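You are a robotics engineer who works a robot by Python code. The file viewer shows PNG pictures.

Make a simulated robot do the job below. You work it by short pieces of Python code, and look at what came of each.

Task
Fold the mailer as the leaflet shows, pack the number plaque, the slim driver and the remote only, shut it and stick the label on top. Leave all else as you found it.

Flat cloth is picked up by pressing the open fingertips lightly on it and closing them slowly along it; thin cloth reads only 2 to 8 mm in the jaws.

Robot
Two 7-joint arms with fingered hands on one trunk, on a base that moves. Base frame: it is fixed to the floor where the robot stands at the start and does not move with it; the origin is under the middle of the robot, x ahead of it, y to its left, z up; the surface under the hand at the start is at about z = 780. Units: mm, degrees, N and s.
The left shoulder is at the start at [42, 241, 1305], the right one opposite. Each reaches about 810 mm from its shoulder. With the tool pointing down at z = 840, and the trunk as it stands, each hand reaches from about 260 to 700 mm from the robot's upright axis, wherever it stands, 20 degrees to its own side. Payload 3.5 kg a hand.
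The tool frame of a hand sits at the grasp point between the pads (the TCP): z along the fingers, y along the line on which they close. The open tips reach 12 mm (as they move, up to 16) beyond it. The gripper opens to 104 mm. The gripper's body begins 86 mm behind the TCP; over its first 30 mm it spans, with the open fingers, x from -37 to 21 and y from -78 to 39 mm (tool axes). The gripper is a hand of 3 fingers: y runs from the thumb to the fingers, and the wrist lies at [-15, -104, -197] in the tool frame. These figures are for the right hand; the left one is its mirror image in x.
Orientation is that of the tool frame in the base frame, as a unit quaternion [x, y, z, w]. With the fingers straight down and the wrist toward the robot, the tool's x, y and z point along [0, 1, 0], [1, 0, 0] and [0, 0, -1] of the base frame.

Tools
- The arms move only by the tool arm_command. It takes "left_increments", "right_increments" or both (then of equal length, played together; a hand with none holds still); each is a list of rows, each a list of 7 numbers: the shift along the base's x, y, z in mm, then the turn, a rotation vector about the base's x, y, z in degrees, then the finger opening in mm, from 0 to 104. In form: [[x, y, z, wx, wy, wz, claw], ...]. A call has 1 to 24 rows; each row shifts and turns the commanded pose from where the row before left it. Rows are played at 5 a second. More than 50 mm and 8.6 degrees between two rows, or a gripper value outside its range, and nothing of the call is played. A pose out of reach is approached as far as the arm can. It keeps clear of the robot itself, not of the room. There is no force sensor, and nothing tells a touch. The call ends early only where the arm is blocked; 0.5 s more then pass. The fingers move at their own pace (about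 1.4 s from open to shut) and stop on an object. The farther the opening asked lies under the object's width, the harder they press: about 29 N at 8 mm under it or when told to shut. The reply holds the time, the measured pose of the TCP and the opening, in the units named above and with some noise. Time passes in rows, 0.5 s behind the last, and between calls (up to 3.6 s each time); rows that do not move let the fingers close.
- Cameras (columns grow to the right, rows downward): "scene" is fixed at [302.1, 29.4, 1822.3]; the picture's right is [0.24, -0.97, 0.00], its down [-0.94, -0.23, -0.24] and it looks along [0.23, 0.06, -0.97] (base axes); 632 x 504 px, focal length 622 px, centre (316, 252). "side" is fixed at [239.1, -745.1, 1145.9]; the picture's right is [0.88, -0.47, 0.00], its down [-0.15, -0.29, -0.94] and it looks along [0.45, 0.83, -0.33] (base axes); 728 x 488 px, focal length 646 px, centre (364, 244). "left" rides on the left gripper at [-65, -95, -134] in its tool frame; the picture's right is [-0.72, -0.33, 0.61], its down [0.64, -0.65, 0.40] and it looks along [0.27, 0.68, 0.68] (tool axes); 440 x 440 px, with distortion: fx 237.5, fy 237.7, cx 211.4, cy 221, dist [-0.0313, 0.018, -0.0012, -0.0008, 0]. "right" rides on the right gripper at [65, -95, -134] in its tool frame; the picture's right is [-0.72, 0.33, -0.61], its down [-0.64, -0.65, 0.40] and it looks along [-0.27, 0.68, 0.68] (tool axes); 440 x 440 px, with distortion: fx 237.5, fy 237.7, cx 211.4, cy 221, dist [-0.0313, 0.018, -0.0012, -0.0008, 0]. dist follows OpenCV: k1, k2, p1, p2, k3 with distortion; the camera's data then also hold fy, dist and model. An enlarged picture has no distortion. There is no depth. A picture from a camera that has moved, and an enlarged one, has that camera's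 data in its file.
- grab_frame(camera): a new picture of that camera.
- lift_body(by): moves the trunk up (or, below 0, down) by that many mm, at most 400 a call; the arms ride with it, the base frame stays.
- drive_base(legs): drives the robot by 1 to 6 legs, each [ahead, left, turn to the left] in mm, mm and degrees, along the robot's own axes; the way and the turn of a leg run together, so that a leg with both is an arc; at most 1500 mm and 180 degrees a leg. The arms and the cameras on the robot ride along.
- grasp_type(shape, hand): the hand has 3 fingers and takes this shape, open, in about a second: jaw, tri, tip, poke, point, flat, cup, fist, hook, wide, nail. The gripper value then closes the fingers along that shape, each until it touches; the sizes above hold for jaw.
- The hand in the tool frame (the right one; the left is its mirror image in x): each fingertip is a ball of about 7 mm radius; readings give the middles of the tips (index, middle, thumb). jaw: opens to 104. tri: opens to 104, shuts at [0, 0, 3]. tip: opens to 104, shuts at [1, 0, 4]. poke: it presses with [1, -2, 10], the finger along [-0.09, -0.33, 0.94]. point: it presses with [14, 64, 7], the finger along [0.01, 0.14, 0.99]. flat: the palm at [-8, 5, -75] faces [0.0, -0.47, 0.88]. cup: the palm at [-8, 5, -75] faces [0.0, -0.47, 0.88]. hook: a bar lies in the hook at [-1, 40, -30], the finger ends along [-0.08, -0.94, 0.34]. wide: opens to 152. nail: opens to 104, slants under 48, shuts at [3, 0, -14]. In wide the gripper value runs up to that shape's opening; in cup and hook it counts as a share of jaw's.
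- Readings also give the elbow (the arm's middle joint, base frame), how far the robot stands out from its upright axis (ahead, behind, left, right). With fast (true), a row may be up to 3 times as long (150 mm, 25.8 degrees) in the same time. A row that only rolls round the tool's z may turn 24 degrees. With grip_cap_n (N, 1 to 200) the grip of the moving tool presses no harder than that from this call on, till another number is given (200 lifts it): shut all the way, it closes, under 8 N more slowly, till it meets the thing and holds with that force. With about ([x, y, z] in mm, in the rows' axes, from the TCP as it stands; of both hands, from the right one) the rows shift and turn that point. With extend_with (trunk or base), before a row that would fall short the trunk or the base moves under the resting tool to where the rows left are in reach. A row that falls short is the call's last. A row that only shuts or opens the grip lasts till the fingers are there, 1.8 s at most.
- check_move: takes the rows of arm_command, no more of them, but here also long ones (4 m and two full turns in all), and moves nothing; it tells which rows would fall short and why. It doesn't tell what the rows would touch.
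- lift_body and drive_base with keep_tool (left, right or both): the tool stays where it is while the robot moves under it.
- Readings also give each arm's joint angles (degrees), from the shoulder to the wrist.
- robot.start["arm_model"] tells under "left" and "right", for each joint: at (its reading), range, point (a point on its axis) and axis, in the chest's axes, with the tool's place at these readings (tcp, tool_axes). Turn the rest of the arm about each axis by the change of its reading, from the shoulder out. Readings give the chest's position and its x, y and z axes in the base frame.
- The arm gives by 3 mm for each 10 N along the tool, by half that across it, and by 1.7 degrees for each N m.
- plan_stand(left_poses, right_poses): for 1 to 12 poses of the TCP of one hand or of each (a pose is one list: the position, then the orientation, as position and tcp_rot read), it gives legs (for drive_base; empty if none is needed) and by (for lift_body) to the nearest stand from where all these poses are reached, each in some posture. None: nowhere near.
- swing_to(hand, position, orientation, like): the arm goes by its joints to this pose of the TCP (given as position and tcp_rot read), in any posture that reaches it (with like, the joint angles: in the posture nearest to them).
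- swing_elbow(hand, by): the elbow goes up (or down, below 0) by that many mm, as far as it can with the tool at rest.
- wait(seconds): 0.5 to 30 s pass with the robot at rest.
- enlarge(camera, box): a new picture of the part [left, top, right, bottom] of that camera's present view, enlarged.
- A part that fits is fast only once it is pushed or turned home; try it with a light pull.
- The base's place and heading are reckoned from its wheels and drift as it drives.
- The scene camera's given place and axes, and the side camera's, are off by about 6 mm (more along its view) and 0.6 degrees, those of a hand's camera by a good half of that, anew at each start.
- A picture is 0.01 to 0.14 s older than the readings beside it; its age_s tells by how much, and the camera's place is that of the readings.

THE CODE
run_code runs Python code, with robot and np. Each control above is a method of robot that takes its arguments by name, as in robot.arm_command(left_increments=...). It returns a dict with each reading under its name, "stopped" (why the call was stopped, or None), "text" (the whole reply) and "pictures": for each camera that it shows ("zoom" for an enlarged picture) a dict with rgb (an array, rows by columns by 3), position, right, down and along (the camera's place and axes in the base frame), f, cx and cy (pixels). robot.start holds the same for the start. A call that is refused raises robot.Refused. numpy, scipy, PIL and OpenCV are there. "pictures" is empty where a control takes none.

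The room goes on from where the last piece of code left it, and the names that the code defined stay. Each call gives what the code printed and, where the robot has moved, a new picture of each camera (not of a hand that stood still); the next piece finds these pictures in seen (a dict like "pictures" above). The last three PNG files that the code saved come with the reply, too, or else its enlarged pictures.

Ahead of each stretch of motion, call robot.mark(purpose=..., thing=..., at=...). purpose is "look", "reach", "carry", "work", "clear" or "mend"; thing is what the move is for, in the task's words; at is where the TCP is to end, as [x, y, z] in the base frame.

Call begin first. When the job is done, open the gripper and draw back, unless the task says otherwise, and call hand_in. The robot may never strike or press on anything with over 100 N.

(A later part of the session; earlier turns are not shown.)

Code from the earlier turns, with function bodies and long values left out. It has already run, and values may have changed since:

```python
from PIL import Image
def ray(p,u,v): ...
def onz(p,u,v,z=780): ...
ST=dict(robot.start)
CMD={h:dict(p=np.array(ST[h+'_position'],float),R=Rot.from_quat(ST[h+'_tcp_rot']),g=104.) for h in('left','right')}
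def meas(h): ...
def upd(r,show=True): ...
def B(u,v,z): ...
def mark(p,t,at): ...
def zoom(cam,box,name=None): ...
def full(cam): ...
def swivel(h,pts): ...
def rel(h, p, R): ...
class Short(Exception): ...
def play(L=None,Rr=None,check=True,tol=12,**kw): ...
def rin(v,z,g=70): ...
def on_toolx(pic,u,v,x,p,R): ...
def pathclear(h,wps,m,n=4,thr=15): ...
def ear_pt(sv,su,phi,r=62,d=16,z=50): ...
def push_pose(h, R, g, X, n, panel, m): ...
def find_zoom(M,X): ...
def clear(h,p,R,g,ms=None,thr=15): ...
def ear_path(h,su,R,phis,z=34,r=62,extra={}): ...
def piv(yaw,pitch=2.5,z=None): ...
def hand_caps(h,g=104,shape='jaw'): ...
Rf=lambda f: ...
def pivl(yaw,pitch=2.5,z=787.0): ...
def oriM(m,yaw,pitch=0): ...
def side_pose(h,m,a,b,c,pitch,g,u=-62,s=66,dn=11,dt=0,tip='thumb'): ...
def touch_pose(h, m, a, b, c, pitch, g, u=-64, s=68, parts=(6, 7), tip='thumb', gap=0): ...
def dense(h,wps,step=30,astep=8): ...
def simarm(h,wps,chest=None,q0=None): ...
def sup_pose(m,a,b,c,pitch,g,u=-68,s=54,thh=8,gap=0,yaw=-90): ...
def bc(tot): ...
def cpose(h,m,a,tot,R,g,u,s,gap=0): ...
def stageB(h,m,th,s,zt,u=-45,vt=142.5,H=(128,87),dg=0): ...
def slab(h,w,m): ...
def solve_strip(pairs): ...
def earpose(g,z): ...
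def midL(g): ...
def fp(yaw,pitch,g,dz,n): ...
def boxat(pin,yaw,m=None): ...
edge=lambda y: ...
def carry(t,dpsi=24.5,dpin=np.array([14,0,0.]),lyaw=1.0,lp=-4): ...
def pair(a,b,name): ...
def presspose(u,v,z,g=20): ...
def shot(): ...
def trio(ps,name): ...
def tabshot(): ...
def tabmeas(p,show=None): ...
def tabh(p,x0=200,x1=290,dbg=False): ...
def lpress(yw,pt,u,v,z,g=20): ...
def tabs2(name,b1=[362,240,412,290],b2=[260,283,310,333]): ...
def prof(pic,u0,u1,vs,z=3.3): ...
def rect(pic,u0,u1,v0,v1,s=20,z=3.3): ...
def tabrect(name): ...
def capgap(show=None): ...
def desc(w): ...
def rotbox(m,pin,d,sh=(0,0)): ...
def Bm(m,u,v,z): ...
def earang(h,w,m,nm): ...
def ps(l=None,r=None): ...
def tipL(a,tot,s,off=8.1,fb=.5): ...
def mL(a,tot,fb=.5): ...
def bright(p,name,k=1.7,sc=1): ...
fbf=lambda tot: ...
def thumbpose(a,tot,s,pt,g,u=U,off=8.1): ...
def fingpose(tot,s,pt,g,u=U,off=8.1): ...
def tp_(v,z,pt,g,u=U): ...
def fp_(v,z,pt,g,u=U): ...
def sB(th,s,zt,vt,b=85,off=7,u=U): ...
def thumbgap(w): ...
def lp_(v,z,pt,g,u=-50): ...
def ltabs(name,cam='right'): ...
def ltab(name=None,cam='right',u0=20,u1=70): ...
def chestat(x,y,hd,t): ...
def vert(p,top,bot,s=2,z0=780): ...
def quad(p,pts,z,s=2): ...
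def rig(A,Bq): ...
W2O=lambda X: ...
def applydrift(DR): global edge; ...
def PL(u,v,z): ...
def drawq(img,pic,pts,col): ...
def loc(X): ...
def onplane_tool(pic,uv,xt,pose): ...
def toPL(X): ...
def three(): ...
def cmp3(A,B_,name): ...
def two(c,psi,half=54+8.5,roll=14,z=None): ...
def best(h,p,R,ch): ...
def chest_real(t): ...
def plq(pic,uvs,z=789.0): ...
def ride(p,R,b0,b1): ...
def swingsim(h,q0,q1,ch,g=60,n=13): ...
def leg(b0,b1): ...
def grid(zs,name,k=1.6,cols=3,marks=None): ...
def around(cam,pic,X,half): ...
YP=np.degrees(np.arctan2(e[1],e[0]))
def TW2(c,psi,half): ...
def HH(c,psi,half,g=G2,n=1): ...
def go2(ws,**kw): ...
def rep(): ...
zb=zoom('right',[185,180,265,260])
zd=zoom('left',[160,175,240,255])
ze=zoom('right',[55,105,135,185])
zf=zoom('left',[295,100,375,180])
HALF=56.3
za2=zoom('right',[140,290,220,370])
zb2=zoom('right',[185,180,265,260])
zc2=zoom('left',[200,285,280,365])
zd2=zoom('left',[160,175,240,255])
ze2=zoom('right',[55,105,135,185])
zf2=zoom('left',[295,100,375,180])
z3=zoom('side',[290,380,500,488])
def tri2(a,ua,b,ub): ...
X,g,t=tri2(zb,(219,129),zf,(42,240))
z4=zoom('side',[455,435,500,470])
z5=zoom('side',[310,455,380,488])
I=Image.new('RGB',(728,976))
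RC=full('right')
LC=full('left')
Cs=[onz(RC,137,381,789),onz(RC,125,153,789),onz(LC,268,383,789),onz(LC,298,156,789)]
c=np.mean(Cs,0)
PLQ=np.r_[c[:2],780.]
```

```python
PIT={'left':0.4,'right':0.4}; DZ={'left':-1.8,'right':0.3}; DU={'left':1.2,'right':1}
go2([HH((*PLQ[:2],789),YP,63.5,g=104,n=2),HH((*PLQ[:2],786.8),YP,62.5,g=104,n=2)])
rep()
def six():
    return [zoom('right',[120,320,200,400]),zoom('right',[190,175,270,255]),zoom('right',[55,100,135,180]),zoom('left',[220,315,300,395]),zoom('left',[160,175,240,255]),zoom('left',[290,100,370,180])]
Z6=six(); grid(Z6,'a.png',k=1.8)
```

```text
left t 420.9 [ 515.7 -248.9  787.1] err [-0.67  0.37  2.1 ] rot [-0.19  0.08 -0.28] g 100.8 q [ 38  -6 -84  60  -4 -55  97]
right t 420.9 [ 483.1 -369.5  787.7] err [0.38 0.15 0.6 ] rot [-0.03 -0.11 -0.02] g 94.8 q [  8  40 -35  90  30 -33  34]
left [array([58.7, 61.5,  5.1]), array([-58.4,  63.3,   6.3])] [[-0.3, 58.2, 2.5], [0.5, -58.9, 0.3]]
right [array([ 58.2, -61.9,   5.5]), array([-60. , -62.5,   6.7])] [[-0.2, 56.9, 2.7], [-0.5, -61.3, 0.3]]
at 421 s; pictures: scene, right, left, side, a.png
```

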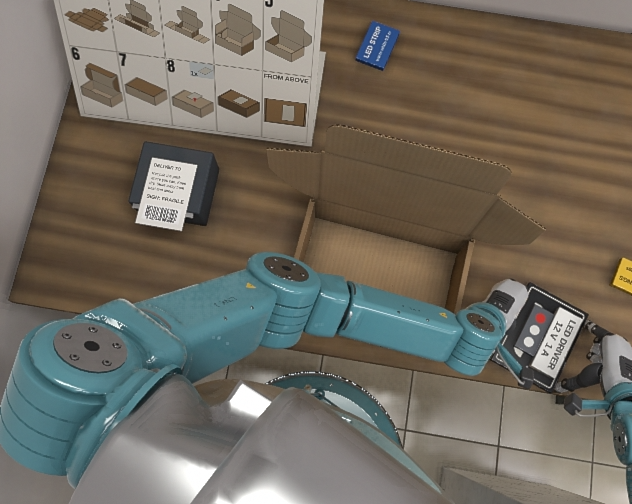

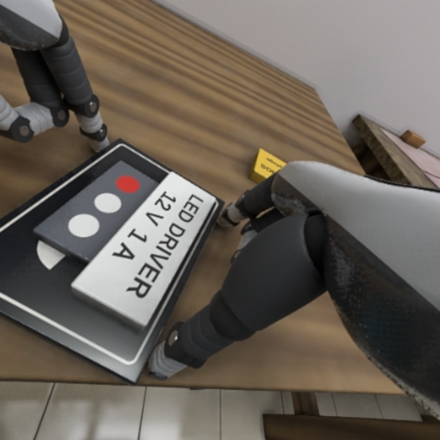

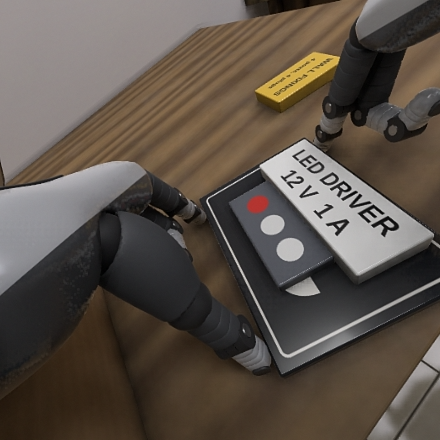

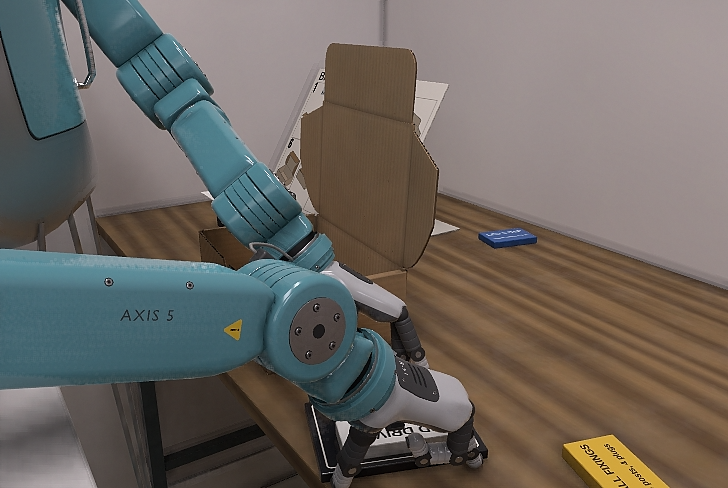

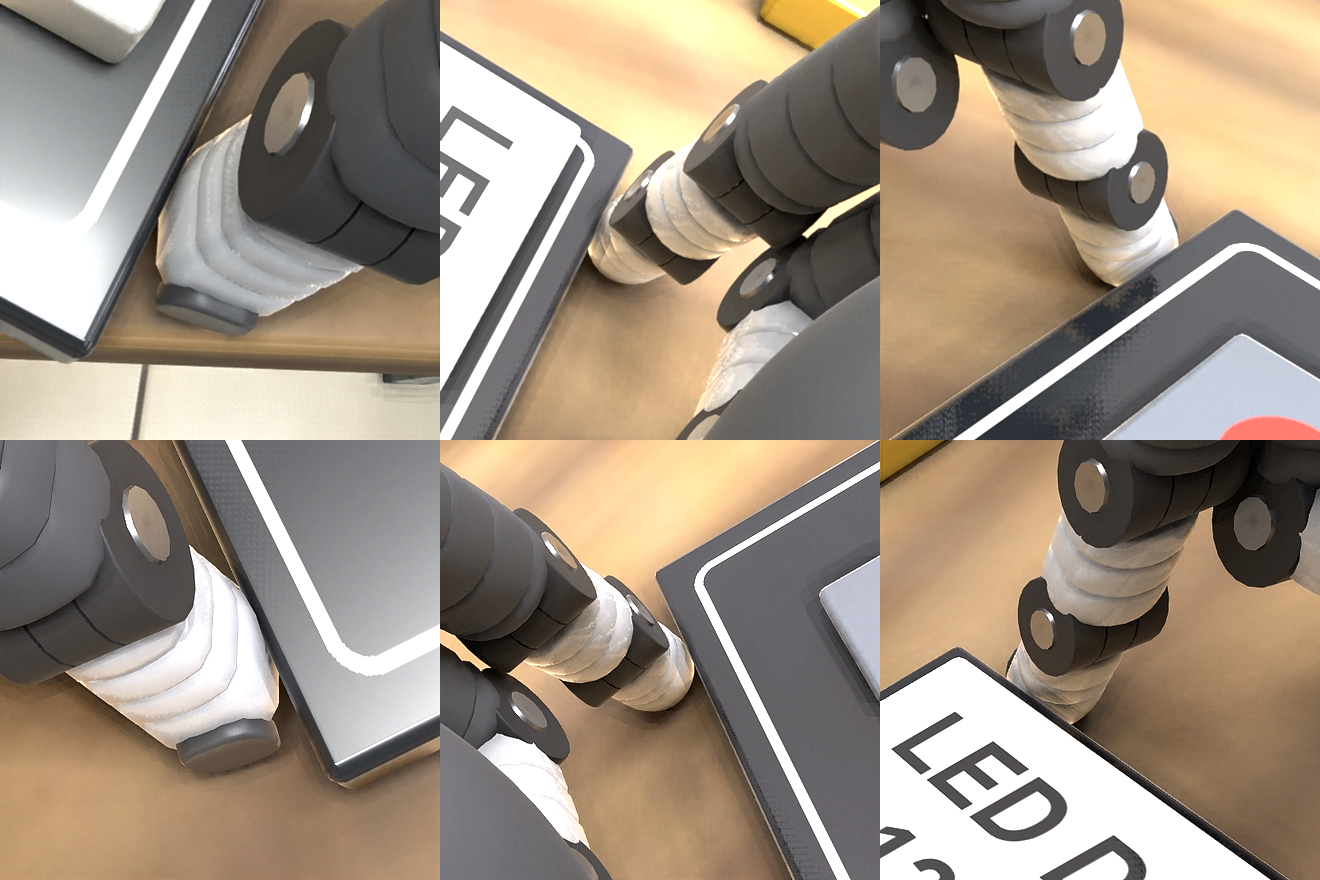

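```python
HALF=57.6
go2([HH((*PLQ[:2],786.6),YP,HALF,g=104,n=3)])
rep()
Z6=six()
mark('carry','number plaque with driver and remote',B(0,-58,10))
go2([HH((*PLQ[:2],795),YP,HALF,g=104,n=4)])
rep()
Z7=six(); grid(Z6,'a.png',k=1.8); grid(Z7,'b.png',k=1.8)
```

```text
left t 422.2 [ 515.6 -251.6  788. ] err [0.54 2.39 3.2 ] rot [ 0.17  0.22 -0.06] g 98.1 q [ 39  -7 -84  59  -3 -55  96]
right t 422.2 [ 484.1 -367.6  788.7] err [ 0.07 -2.67  1.8 ] rot [-0.32  0.29 -0.22] g 98.6 q [  8  40 -35  90  30 -34  35]
left [array([58.8, 61.3,  5.7]), array([-58.8,  61.4,   7. ])] [[1.8, 57.7, 2.0], [1.6, -59.9, 0.5]]
right [array([ 60.4, -60.2,   7. ]), array([-58.4, -61.3,   7.3])] [[-0.2, 58.6, 1.9], [-1.8, -60.2, 0.8]]
left t 423.7 [ 516.8 -249.9  793.2] err [1.74 4.09 0.  ] rot [ 0.31  0.19 -0.15] g 99.4 q [ 39  -6 -84  61  -3 -56  96]
right t 423.7 [ 482.3 -367.3  793.7] err [-1.73 -2.37 -1.6 ] rot [-0.5   0.11  0.08] g 86.8 q [  8  40 -34  92  29 -35  35]
left [array([60.9, 62.4, 11.2]), array([-56.5,  61.7,  10.9])] [[1.0, 59.1, 1.9], [0.2, -58.3, 2.2]]
right [array([ 58.7, -59. ,  12.5]), array([-56. , -60.2,  11.9])] [[0.9, 58.7, 1.9], [-0.3, -56.0, 1.4]]
at 424 s; pictures: scene, right, left, side, a.png, b.png
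```

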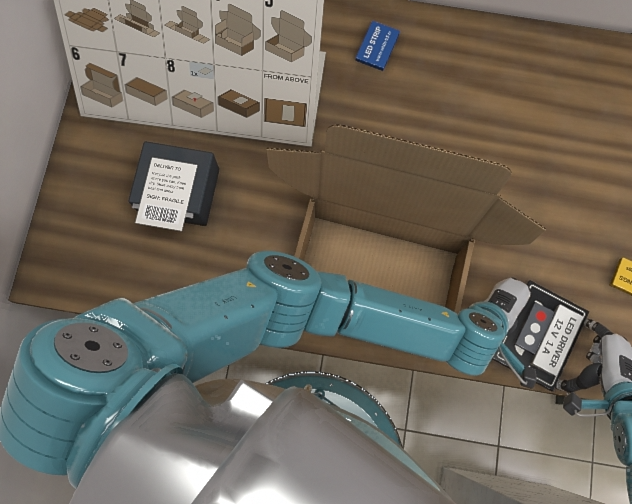

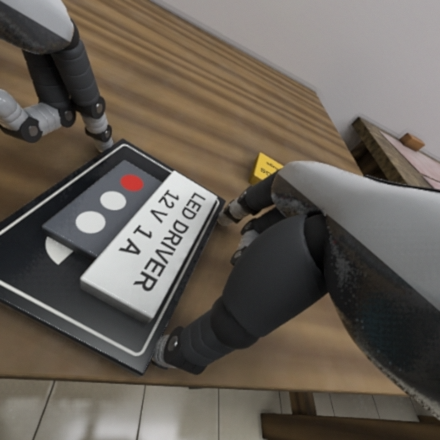

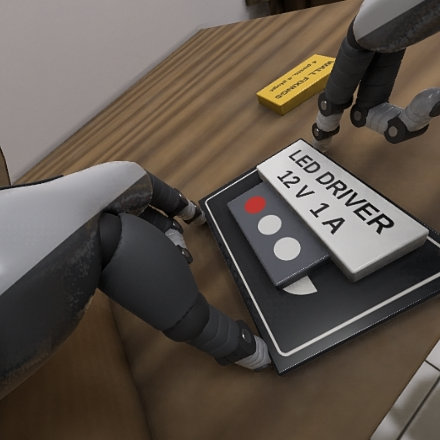

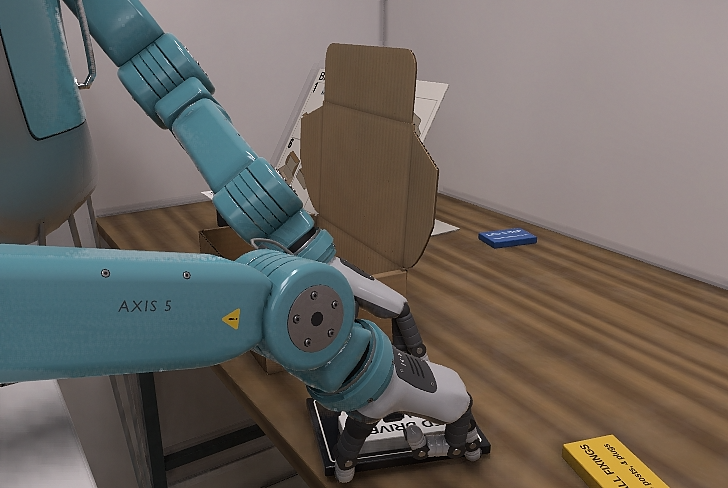

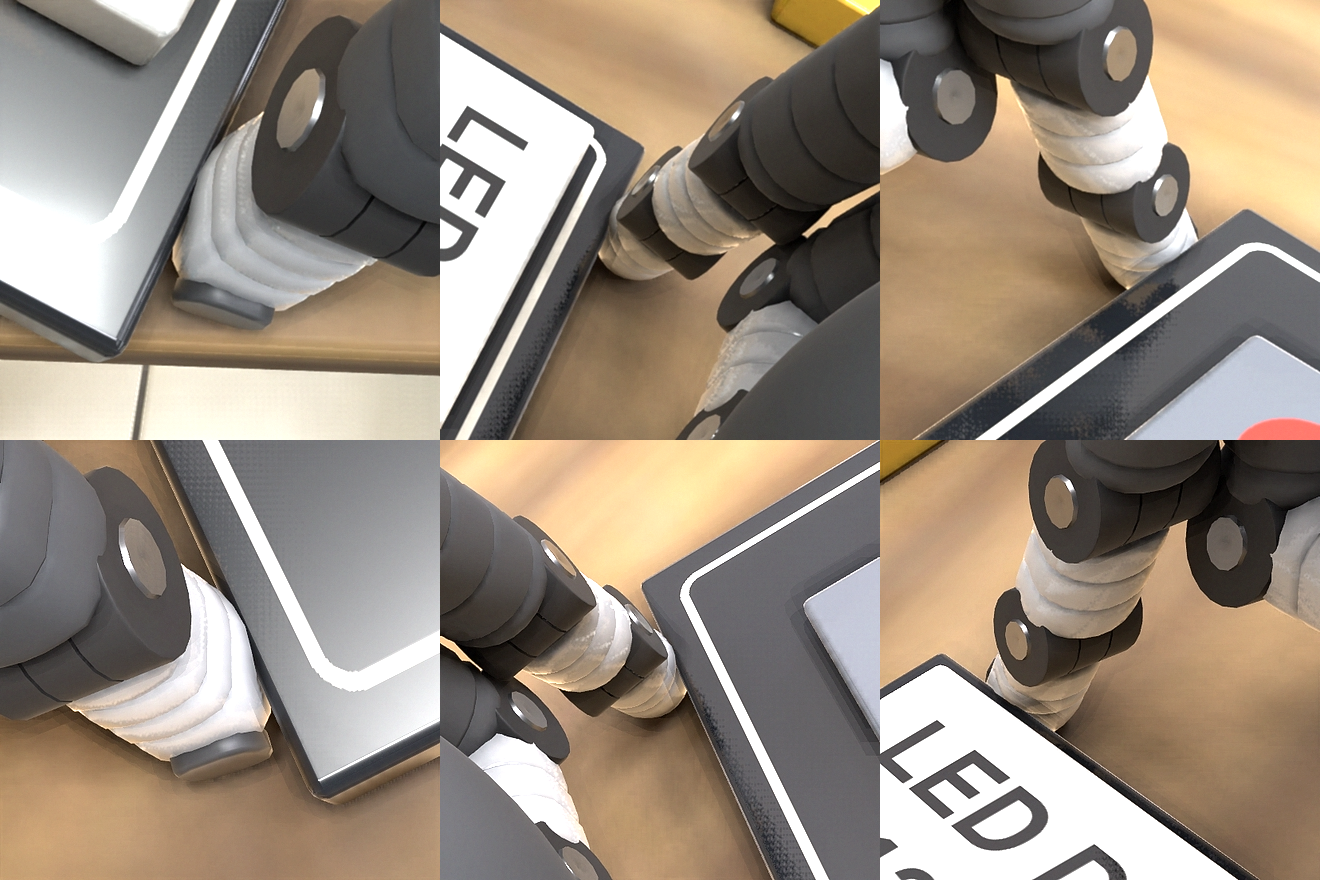

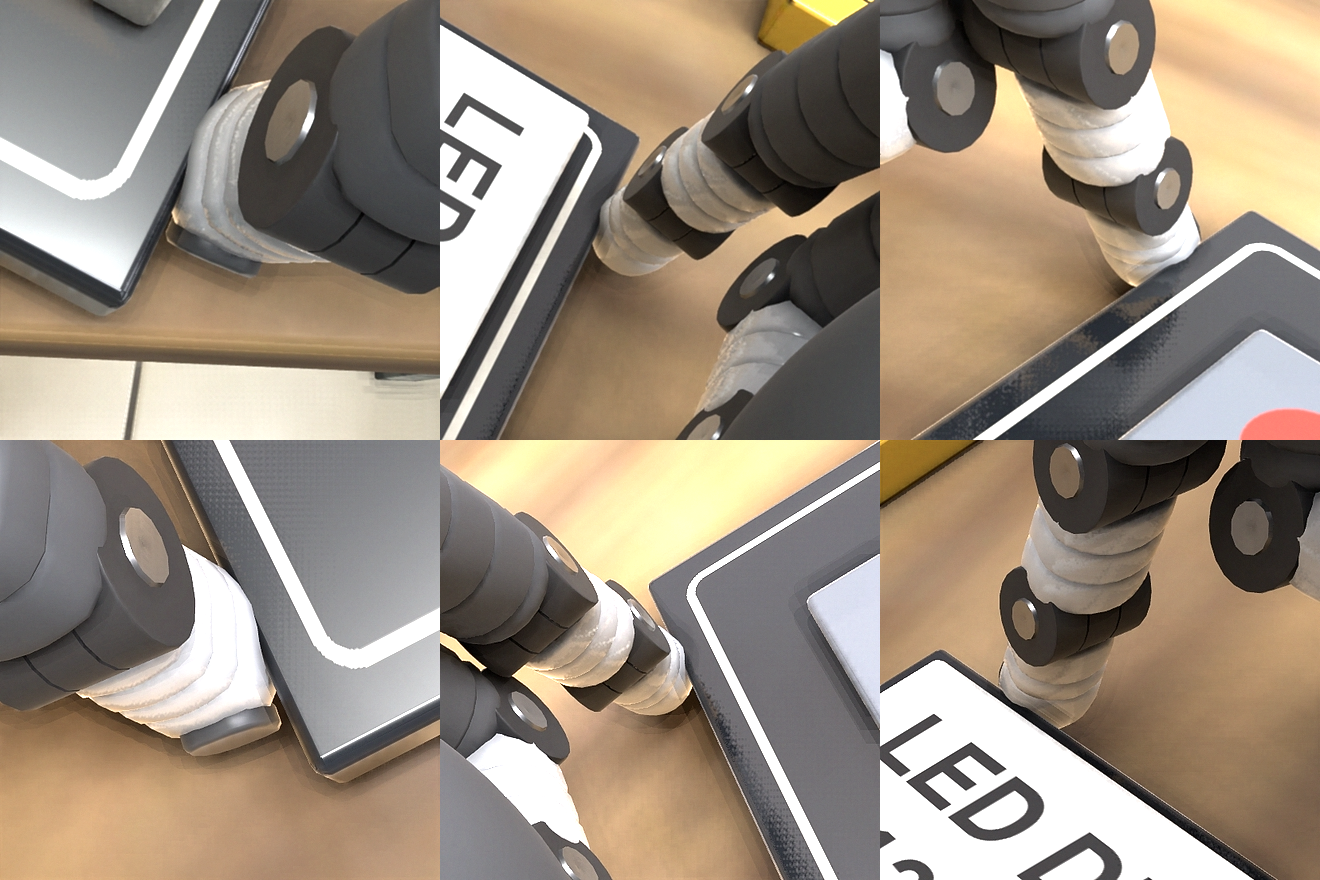

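```python
for Z,nm in ((Z6,'before'),(Z7,'now')):
    print(nm)
for nm,a,ua,b,ub in (('FL0',Z6[2],(365,209),Z6[4],(204,142)),('FL1',Z7[2],(374,210),Z7[4],(212,141)),('FR0',Z6[1],(202,147),Z6[5],(62,214)),('FR1',Z7[1],(198,137),Z7[5],(57,210))):
    X,g,t=tri2(a,ua,b,ub); print(nm,loc(X),g)
z4=zoom('side',[455,430,500,470]); z5=zoom('side',[300,440,380,488]); z6=zoom('side',[290,385,350,430])
I=Image.new('RGB',(1456,976)); 
for z,xy in ((z4,(728,0)),(z5,(0,488)),(z6,(0,0))): I.paste(Image.fromarray(np.clip(z['rgb']*2.2,0,255).astype(np.uint8)),xy)
z7=zoom('right',[120,345,170,395]); I.paste(Image.fromarray(np.clip(z7['rgb']*2.0,0,255).astype(np.uint8)),(728,488))
I.save('a.png')
```

```text
before
now
FL0 [73.7 54.6 11. ] 1.0
FL1 [79.8 55.9 11.2] 0.2
FR0 [ 71.9 -53.4  11.9] 1.3
FR1 [ 82.  -54.5  10.4] 0.2
at 427 s; pictures: a.png
```

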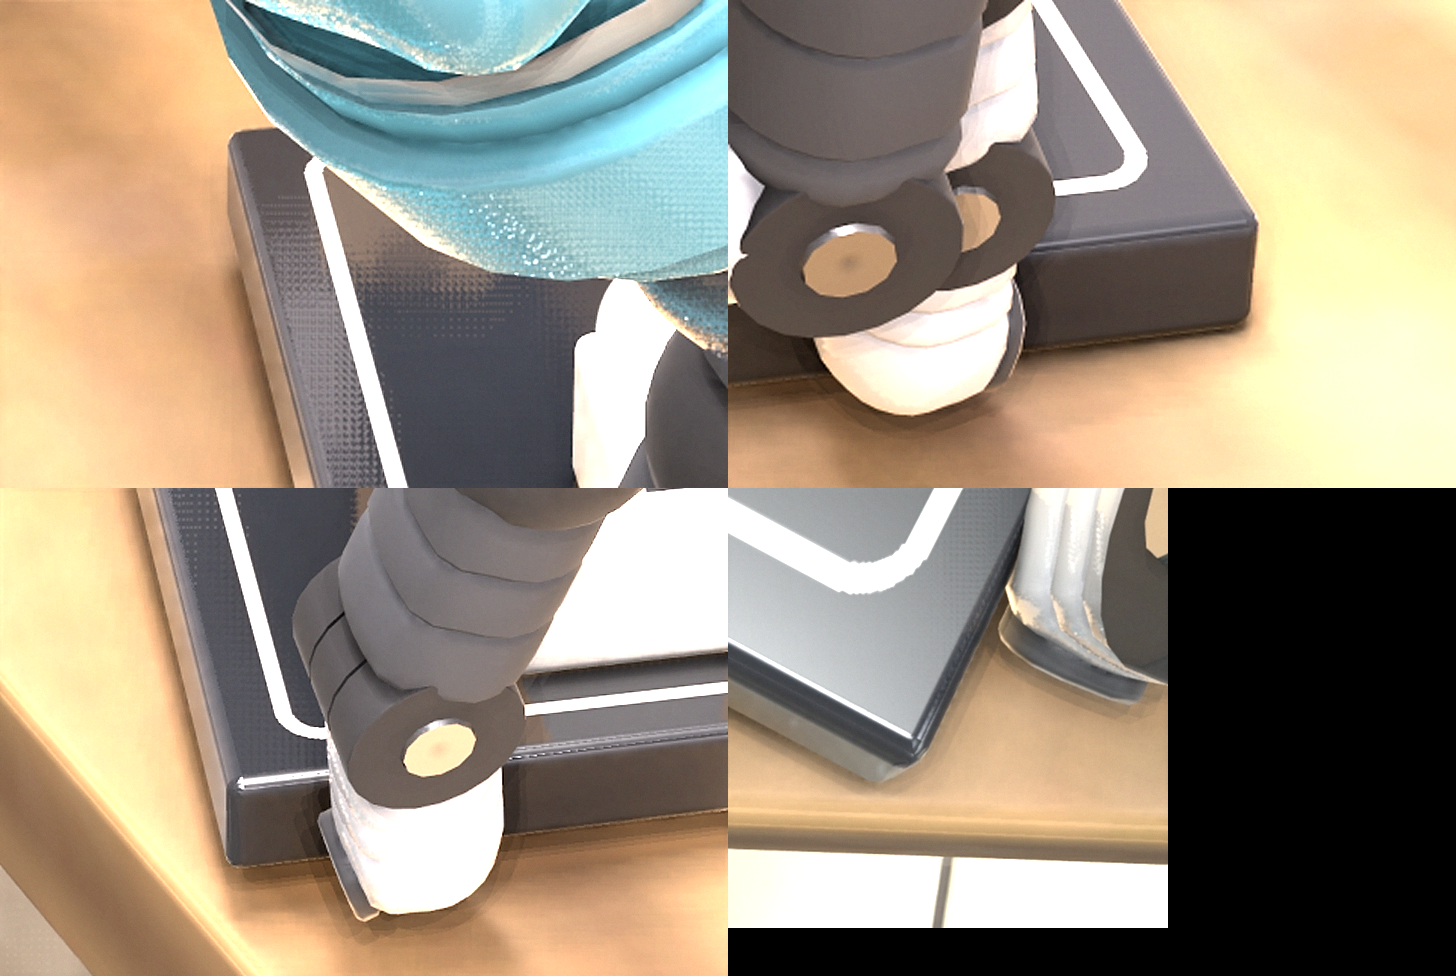

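```python
r=robot.wait(seconds=0.5); upd(r); rep()
f5=zoom('scene',[535,372,570,400]); f6=zoom('scene',[572,295,607,323]); f7=zoom('scene',[485,346,520,374])
z4=zoom('side',[455,430,500,470]); z5=zoom('side',[300,440,380,488]); z6=zoom('side',[290,385,350,430])
I=Image.new('RGB',(1896,992)); 
for z,xy in ((f5,(0,0)),(f6,(632,0)),(f7,(1264,0))): I.paste(Image.fromarray(np.clip(z['rgb']*1.6,0,255).astype(np.uint8)),xy)
for z,xy in ((z5,(0,504)),(z4,(632,504)),(z6,(1264,504))): I.paste(Image.fromarray(np.clip(z['rgb'][:,:632]*2.2,0,255).astype(np.uint8)),xy)
I.save('a.png')
Z8=six(); grid(Z8,'b.png',k=1.8)
```

```text
left t 429.3 [ 516.5 -250.4  793.6] err [1.44 3.59 0.4 ] rot [ 0.24  0.13 -0.05] g 98.6 q [ 39  -6 -84  61  -3 -56  96]
right t 429.3 [ 482.8 -367.3  794.1] err [-1.23 -2.37 -1.2 ] rot [-0.5   0.13 -0.08] g 83.7 q [  8  40 -34  92  29 -35  36]
left [array([62.2, 61.2, 13.1]), array([-55.6,  62.7,  12.2])] [[-0.1, 60.6, 0.8], [1.6, -57.2, 0.8]]
right [array([ 49.8, -59. ,  10.7]), array([-55.5, -58.6,  13. ])] [[0.4, 49.3, 4.0], [1.2, -56.0, 1.1]]
at 432 s; pictures: scene, side, a.png, b.png
```

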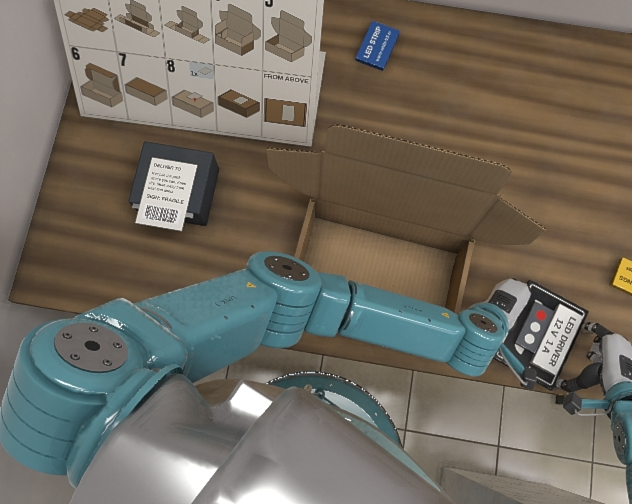

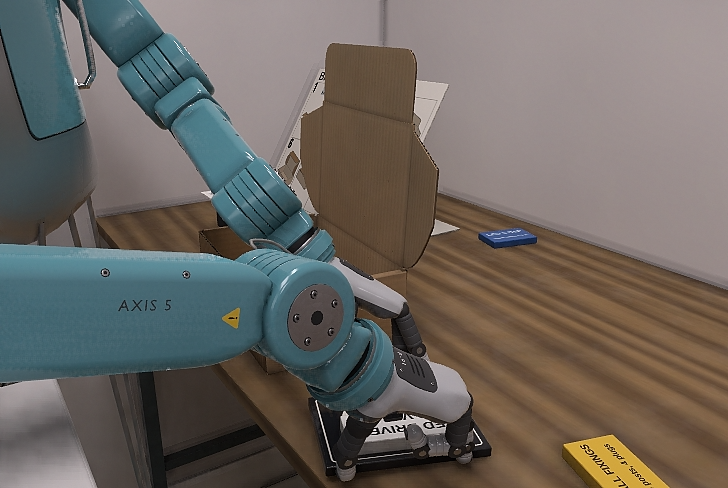

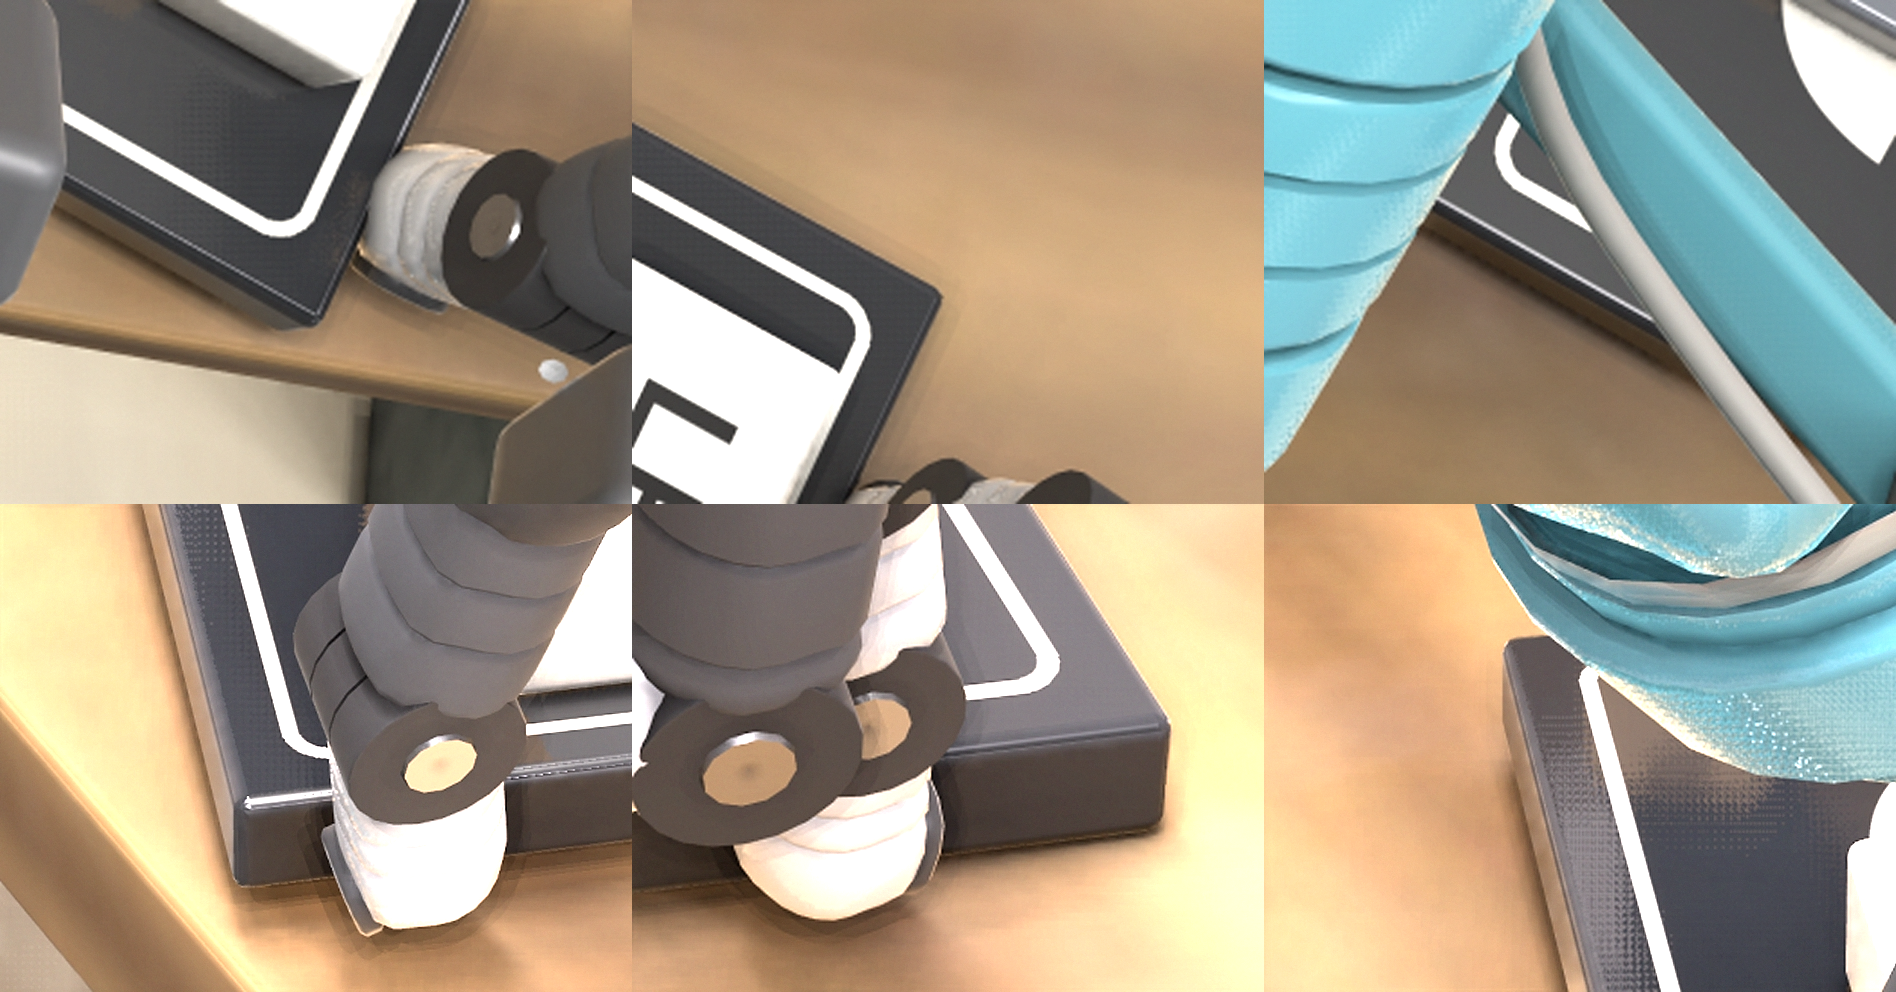

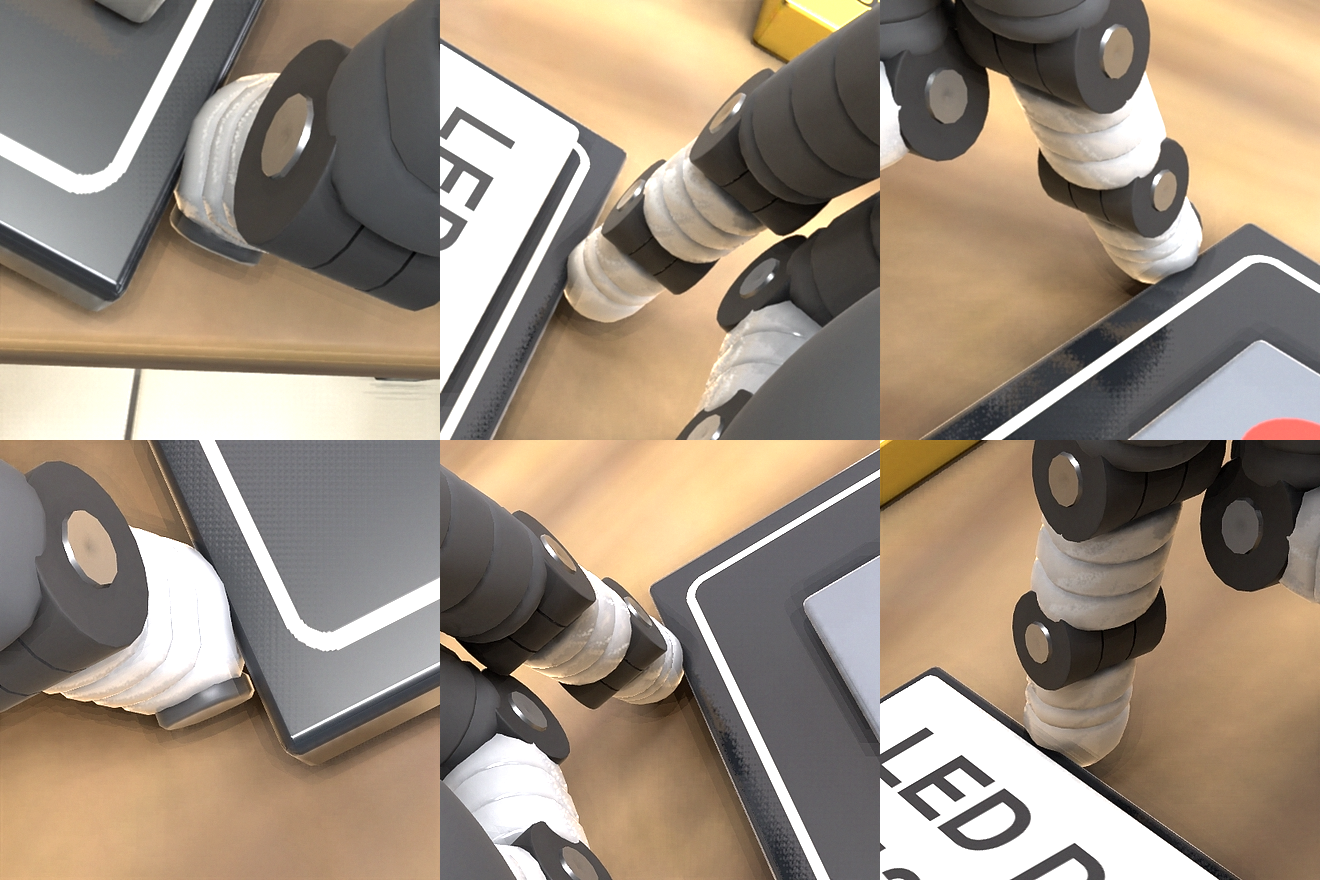

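```python
def ft(): print(ST['t'],[ (ST[h+'_gripper_width'],[ST[h+'_fingertips'][i] for i in (0,2)]) for h in('left','right')], [np.round(meas(h)[0]-CMD[h]['p'],1).tolist() for h in('left','right')])
z0=[[0,0,0,0,0,0,104.]]
for i in range(4):
    r=robot.arm_command(left_increments=z0,right_increments=z0,grip_cap_n=1); upd(r,show=False); ft()
rep()
Z8=six(); grid(Z8,'b.png',k=1.8)
```

```text
434.2 [(97.0, [[0.1, 60.3, 2.0], [1.6, -57.2, 0.8]]), (84.6, [[0.1, 49.5, 5.1], [1.2, -56.0, 1.1]])] [[1.4, 3.7, 0.4], [-1.4, -2.5, -1.1]]
434.8 [(97.0, [[0.1, 60.3, 2.0], [1.6, -57.2, 0.8]]), (84.7, [[0.1, 49.5, 5.1], [1.2, -56.0, 1.1]])] [[1.5, 3.6, 0.4], [-1.3, -2.5, -1.1]]
435.6 [(97.0, [[0.1, 60.3, 2.0], [1.6, -57.2, 0.8]]), (83.4, [[1.1, 48.4, 3.7], [0.5, -55.4, 1.3]])] [[1.5, 3.6, 0.4], [-1.4, -2.7, -1.2]]
436.4 [(97.0, [[0.1, 60.3, 2.0], [1.6, -57.2, 0.8]]), (84.2, [[0.4, 49.1, 4.8], [0.5, -55.4, 1.3]])] [[1.5, 3.7, 0.4], [-1.2, -2.5, -1.1]]
left [array([62. , 61.3, 12. ]), array([-55.5,  62.7,  12.1])] [[0.1, 60.3, 2.0], [1.6, -57.2, 0.8]]
right [array([ 49.6, -58.8,  10. ]), array([-54.9, -59.3,  12.7])] [[0.4, 49.1, 4.8], [0.5, -55.4, 1.3]]
at 437 s; pictures: scene, side, b.png
```

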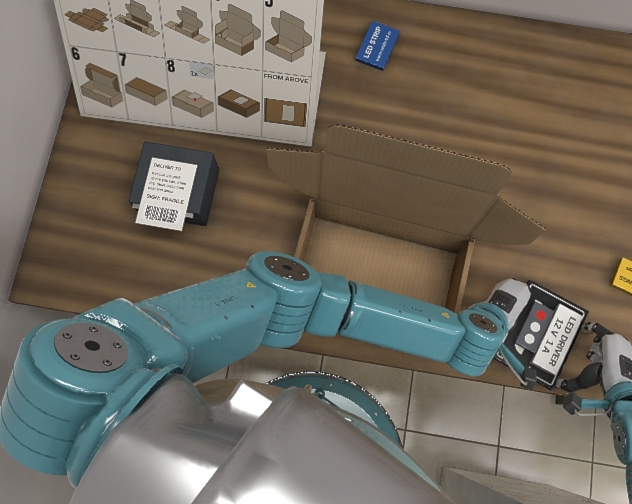

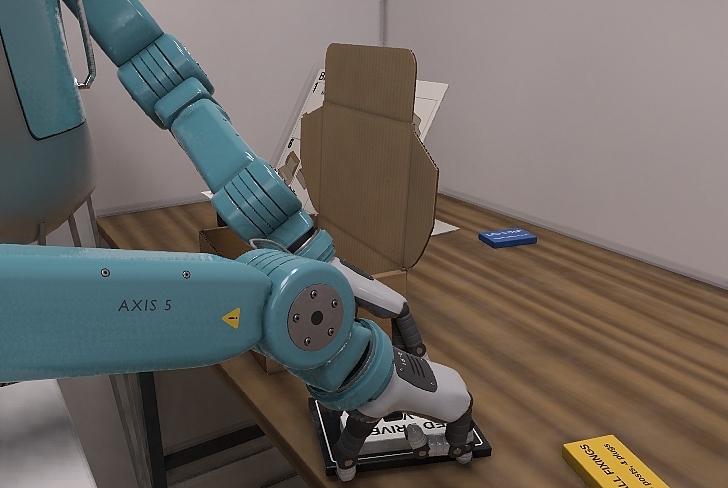

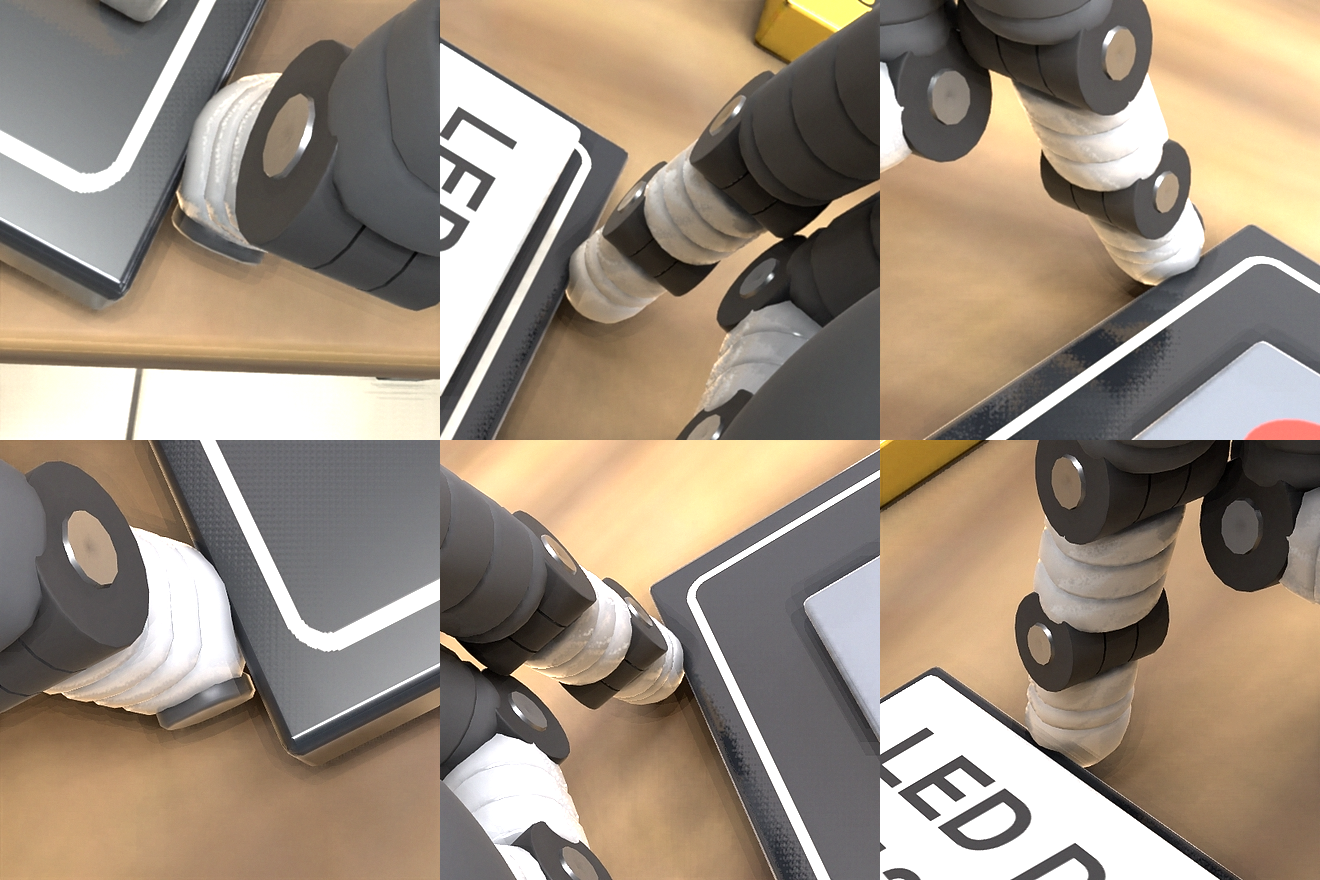

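```python
mark('mend','number plaque with driver and remote',PL(3,-55,6))
C0=PL(3,1,0)
go2([HH((*C0[:2],793),YP,61,g=104,n=1),HH((*C0[:2],786),YP,61,g=104,n=3),HH((*C0[:2],786),YP,55.3,g=104,n=3)])
rep(); Z6=six(); grid(Z6,'a.png',k=1.8)
```

```text
left t 439.3 [ 521.5 -252.1  789.2] err [3.9  3.94 5.  ] rot [ 0.58  0.25 -0.08] g 98.3 q [ 39  -7 -83  58  -3 -54  95]
right t 439.3 [ 487.1 -366.8  788.9] err [-0.71 -4.25  2.6 ] rot [-0.71 -0.18 -0.04] g 83.2 q [  9  39 -34  90  30 -34  35]
left [array([67.2, 61.6,  8. ]), array([-50.2,  63. ,   7.6])] [[0.7, 60.3, 1.0], [2.2, -57.1, 1.1]]
right [array([ 53.9, -58.8,   5.4]), array([-50.9, -58.1,   7.3])] [[-1.2, 49.4, 4.0], [0.1, -55.4, 0.9]]
at 440 s; pictures: scene, right, left, side, a.png
```

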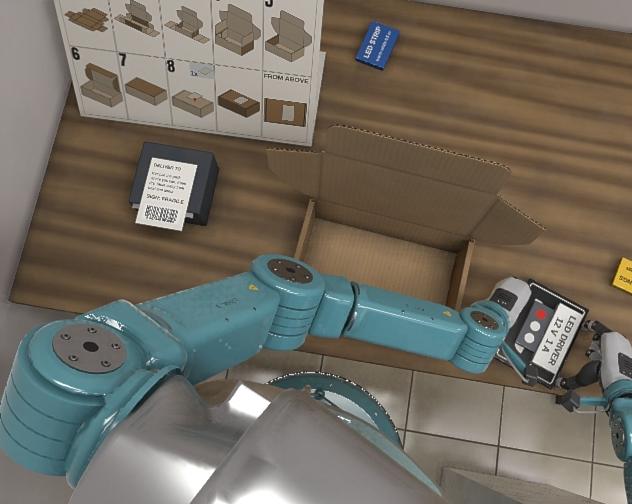

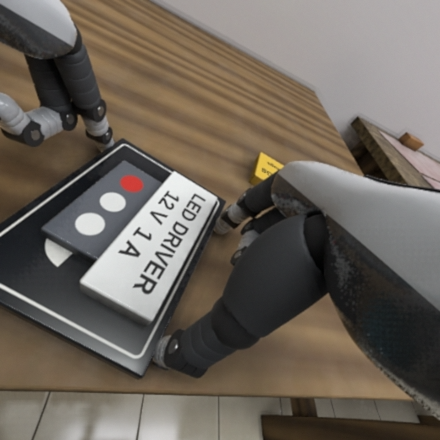

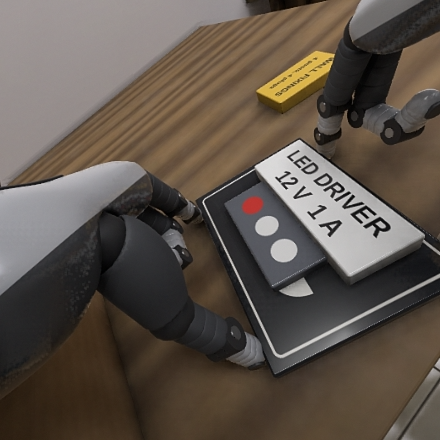

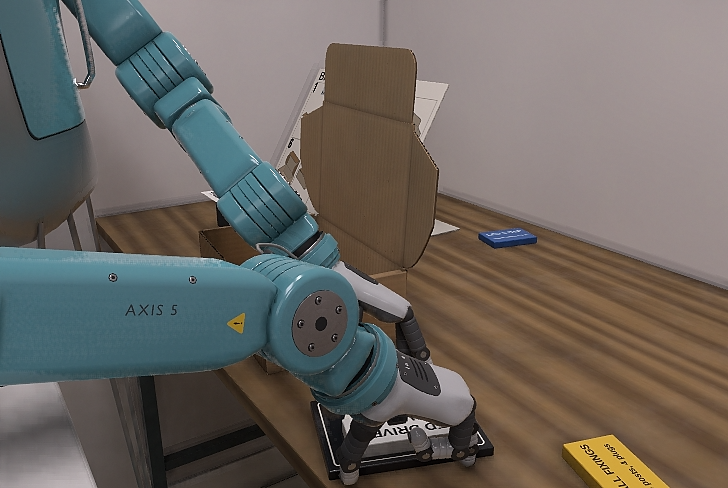

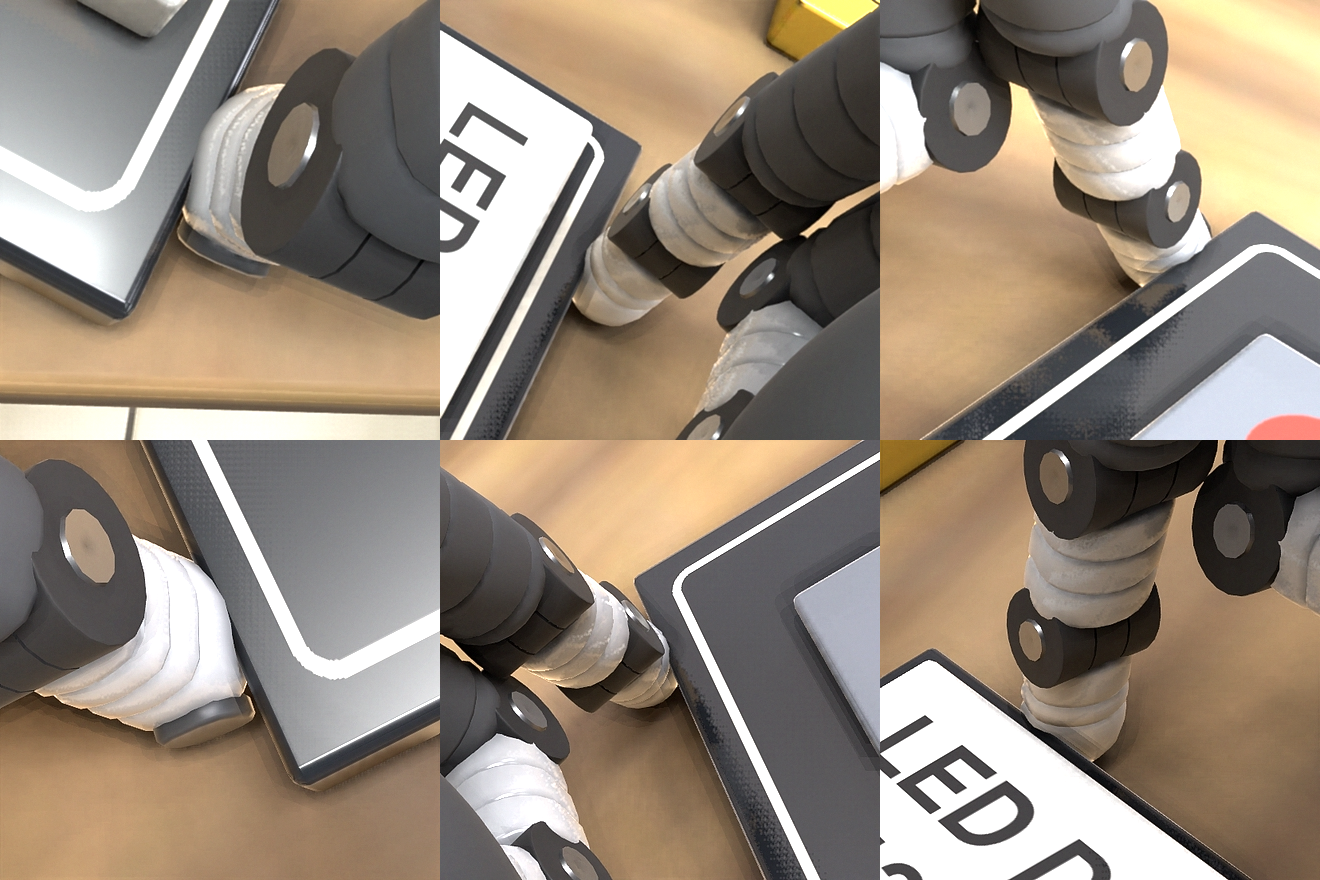

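```python
HALF=55.3
mark('carry','number plaque with driver and remote',B(0,-56,10))
go2([HH((*C0[:2],799),YP,HALF,g=104,n=4)])
rep(); Z7=six(); grid(Z7,'a.png',k=1.8)
z4=zoom('side',[300,390,510,488]); bright(z4,'b.png',2.0,2)
```

```text
left t 441.5 [ 520.9 -250.6  796.4] err [ 3.3   5.44 -0.8 ] rot [ 0.78 -0.13  0.38] g 98.8 q [ 40  -6 -84  61  -2 -57  96]
right t 441.5 [ 486.4 -367.4  798.9] err [-1.41 -4.85 -0.4 ] rot [-0.67  0.04 -0.42] g 83.8 q [  8  40 -34  93  29 -36  36]
left [array([66. , 62.1, 15.5]), array([-51.2,  63.8,  14.5])] [[-0.5, 60.1, 1.4], [2.2, -57.1, 1.1]]
right [array([ 52.2, -57.9,  15.5]), array([-51.4, -58.5,  17.5])] [[0.8, 48.2, 4.2], [0.1, -55.4, 0.9]]
at 443 s; pictures: scene, right, left, side, a.png, b.png
```

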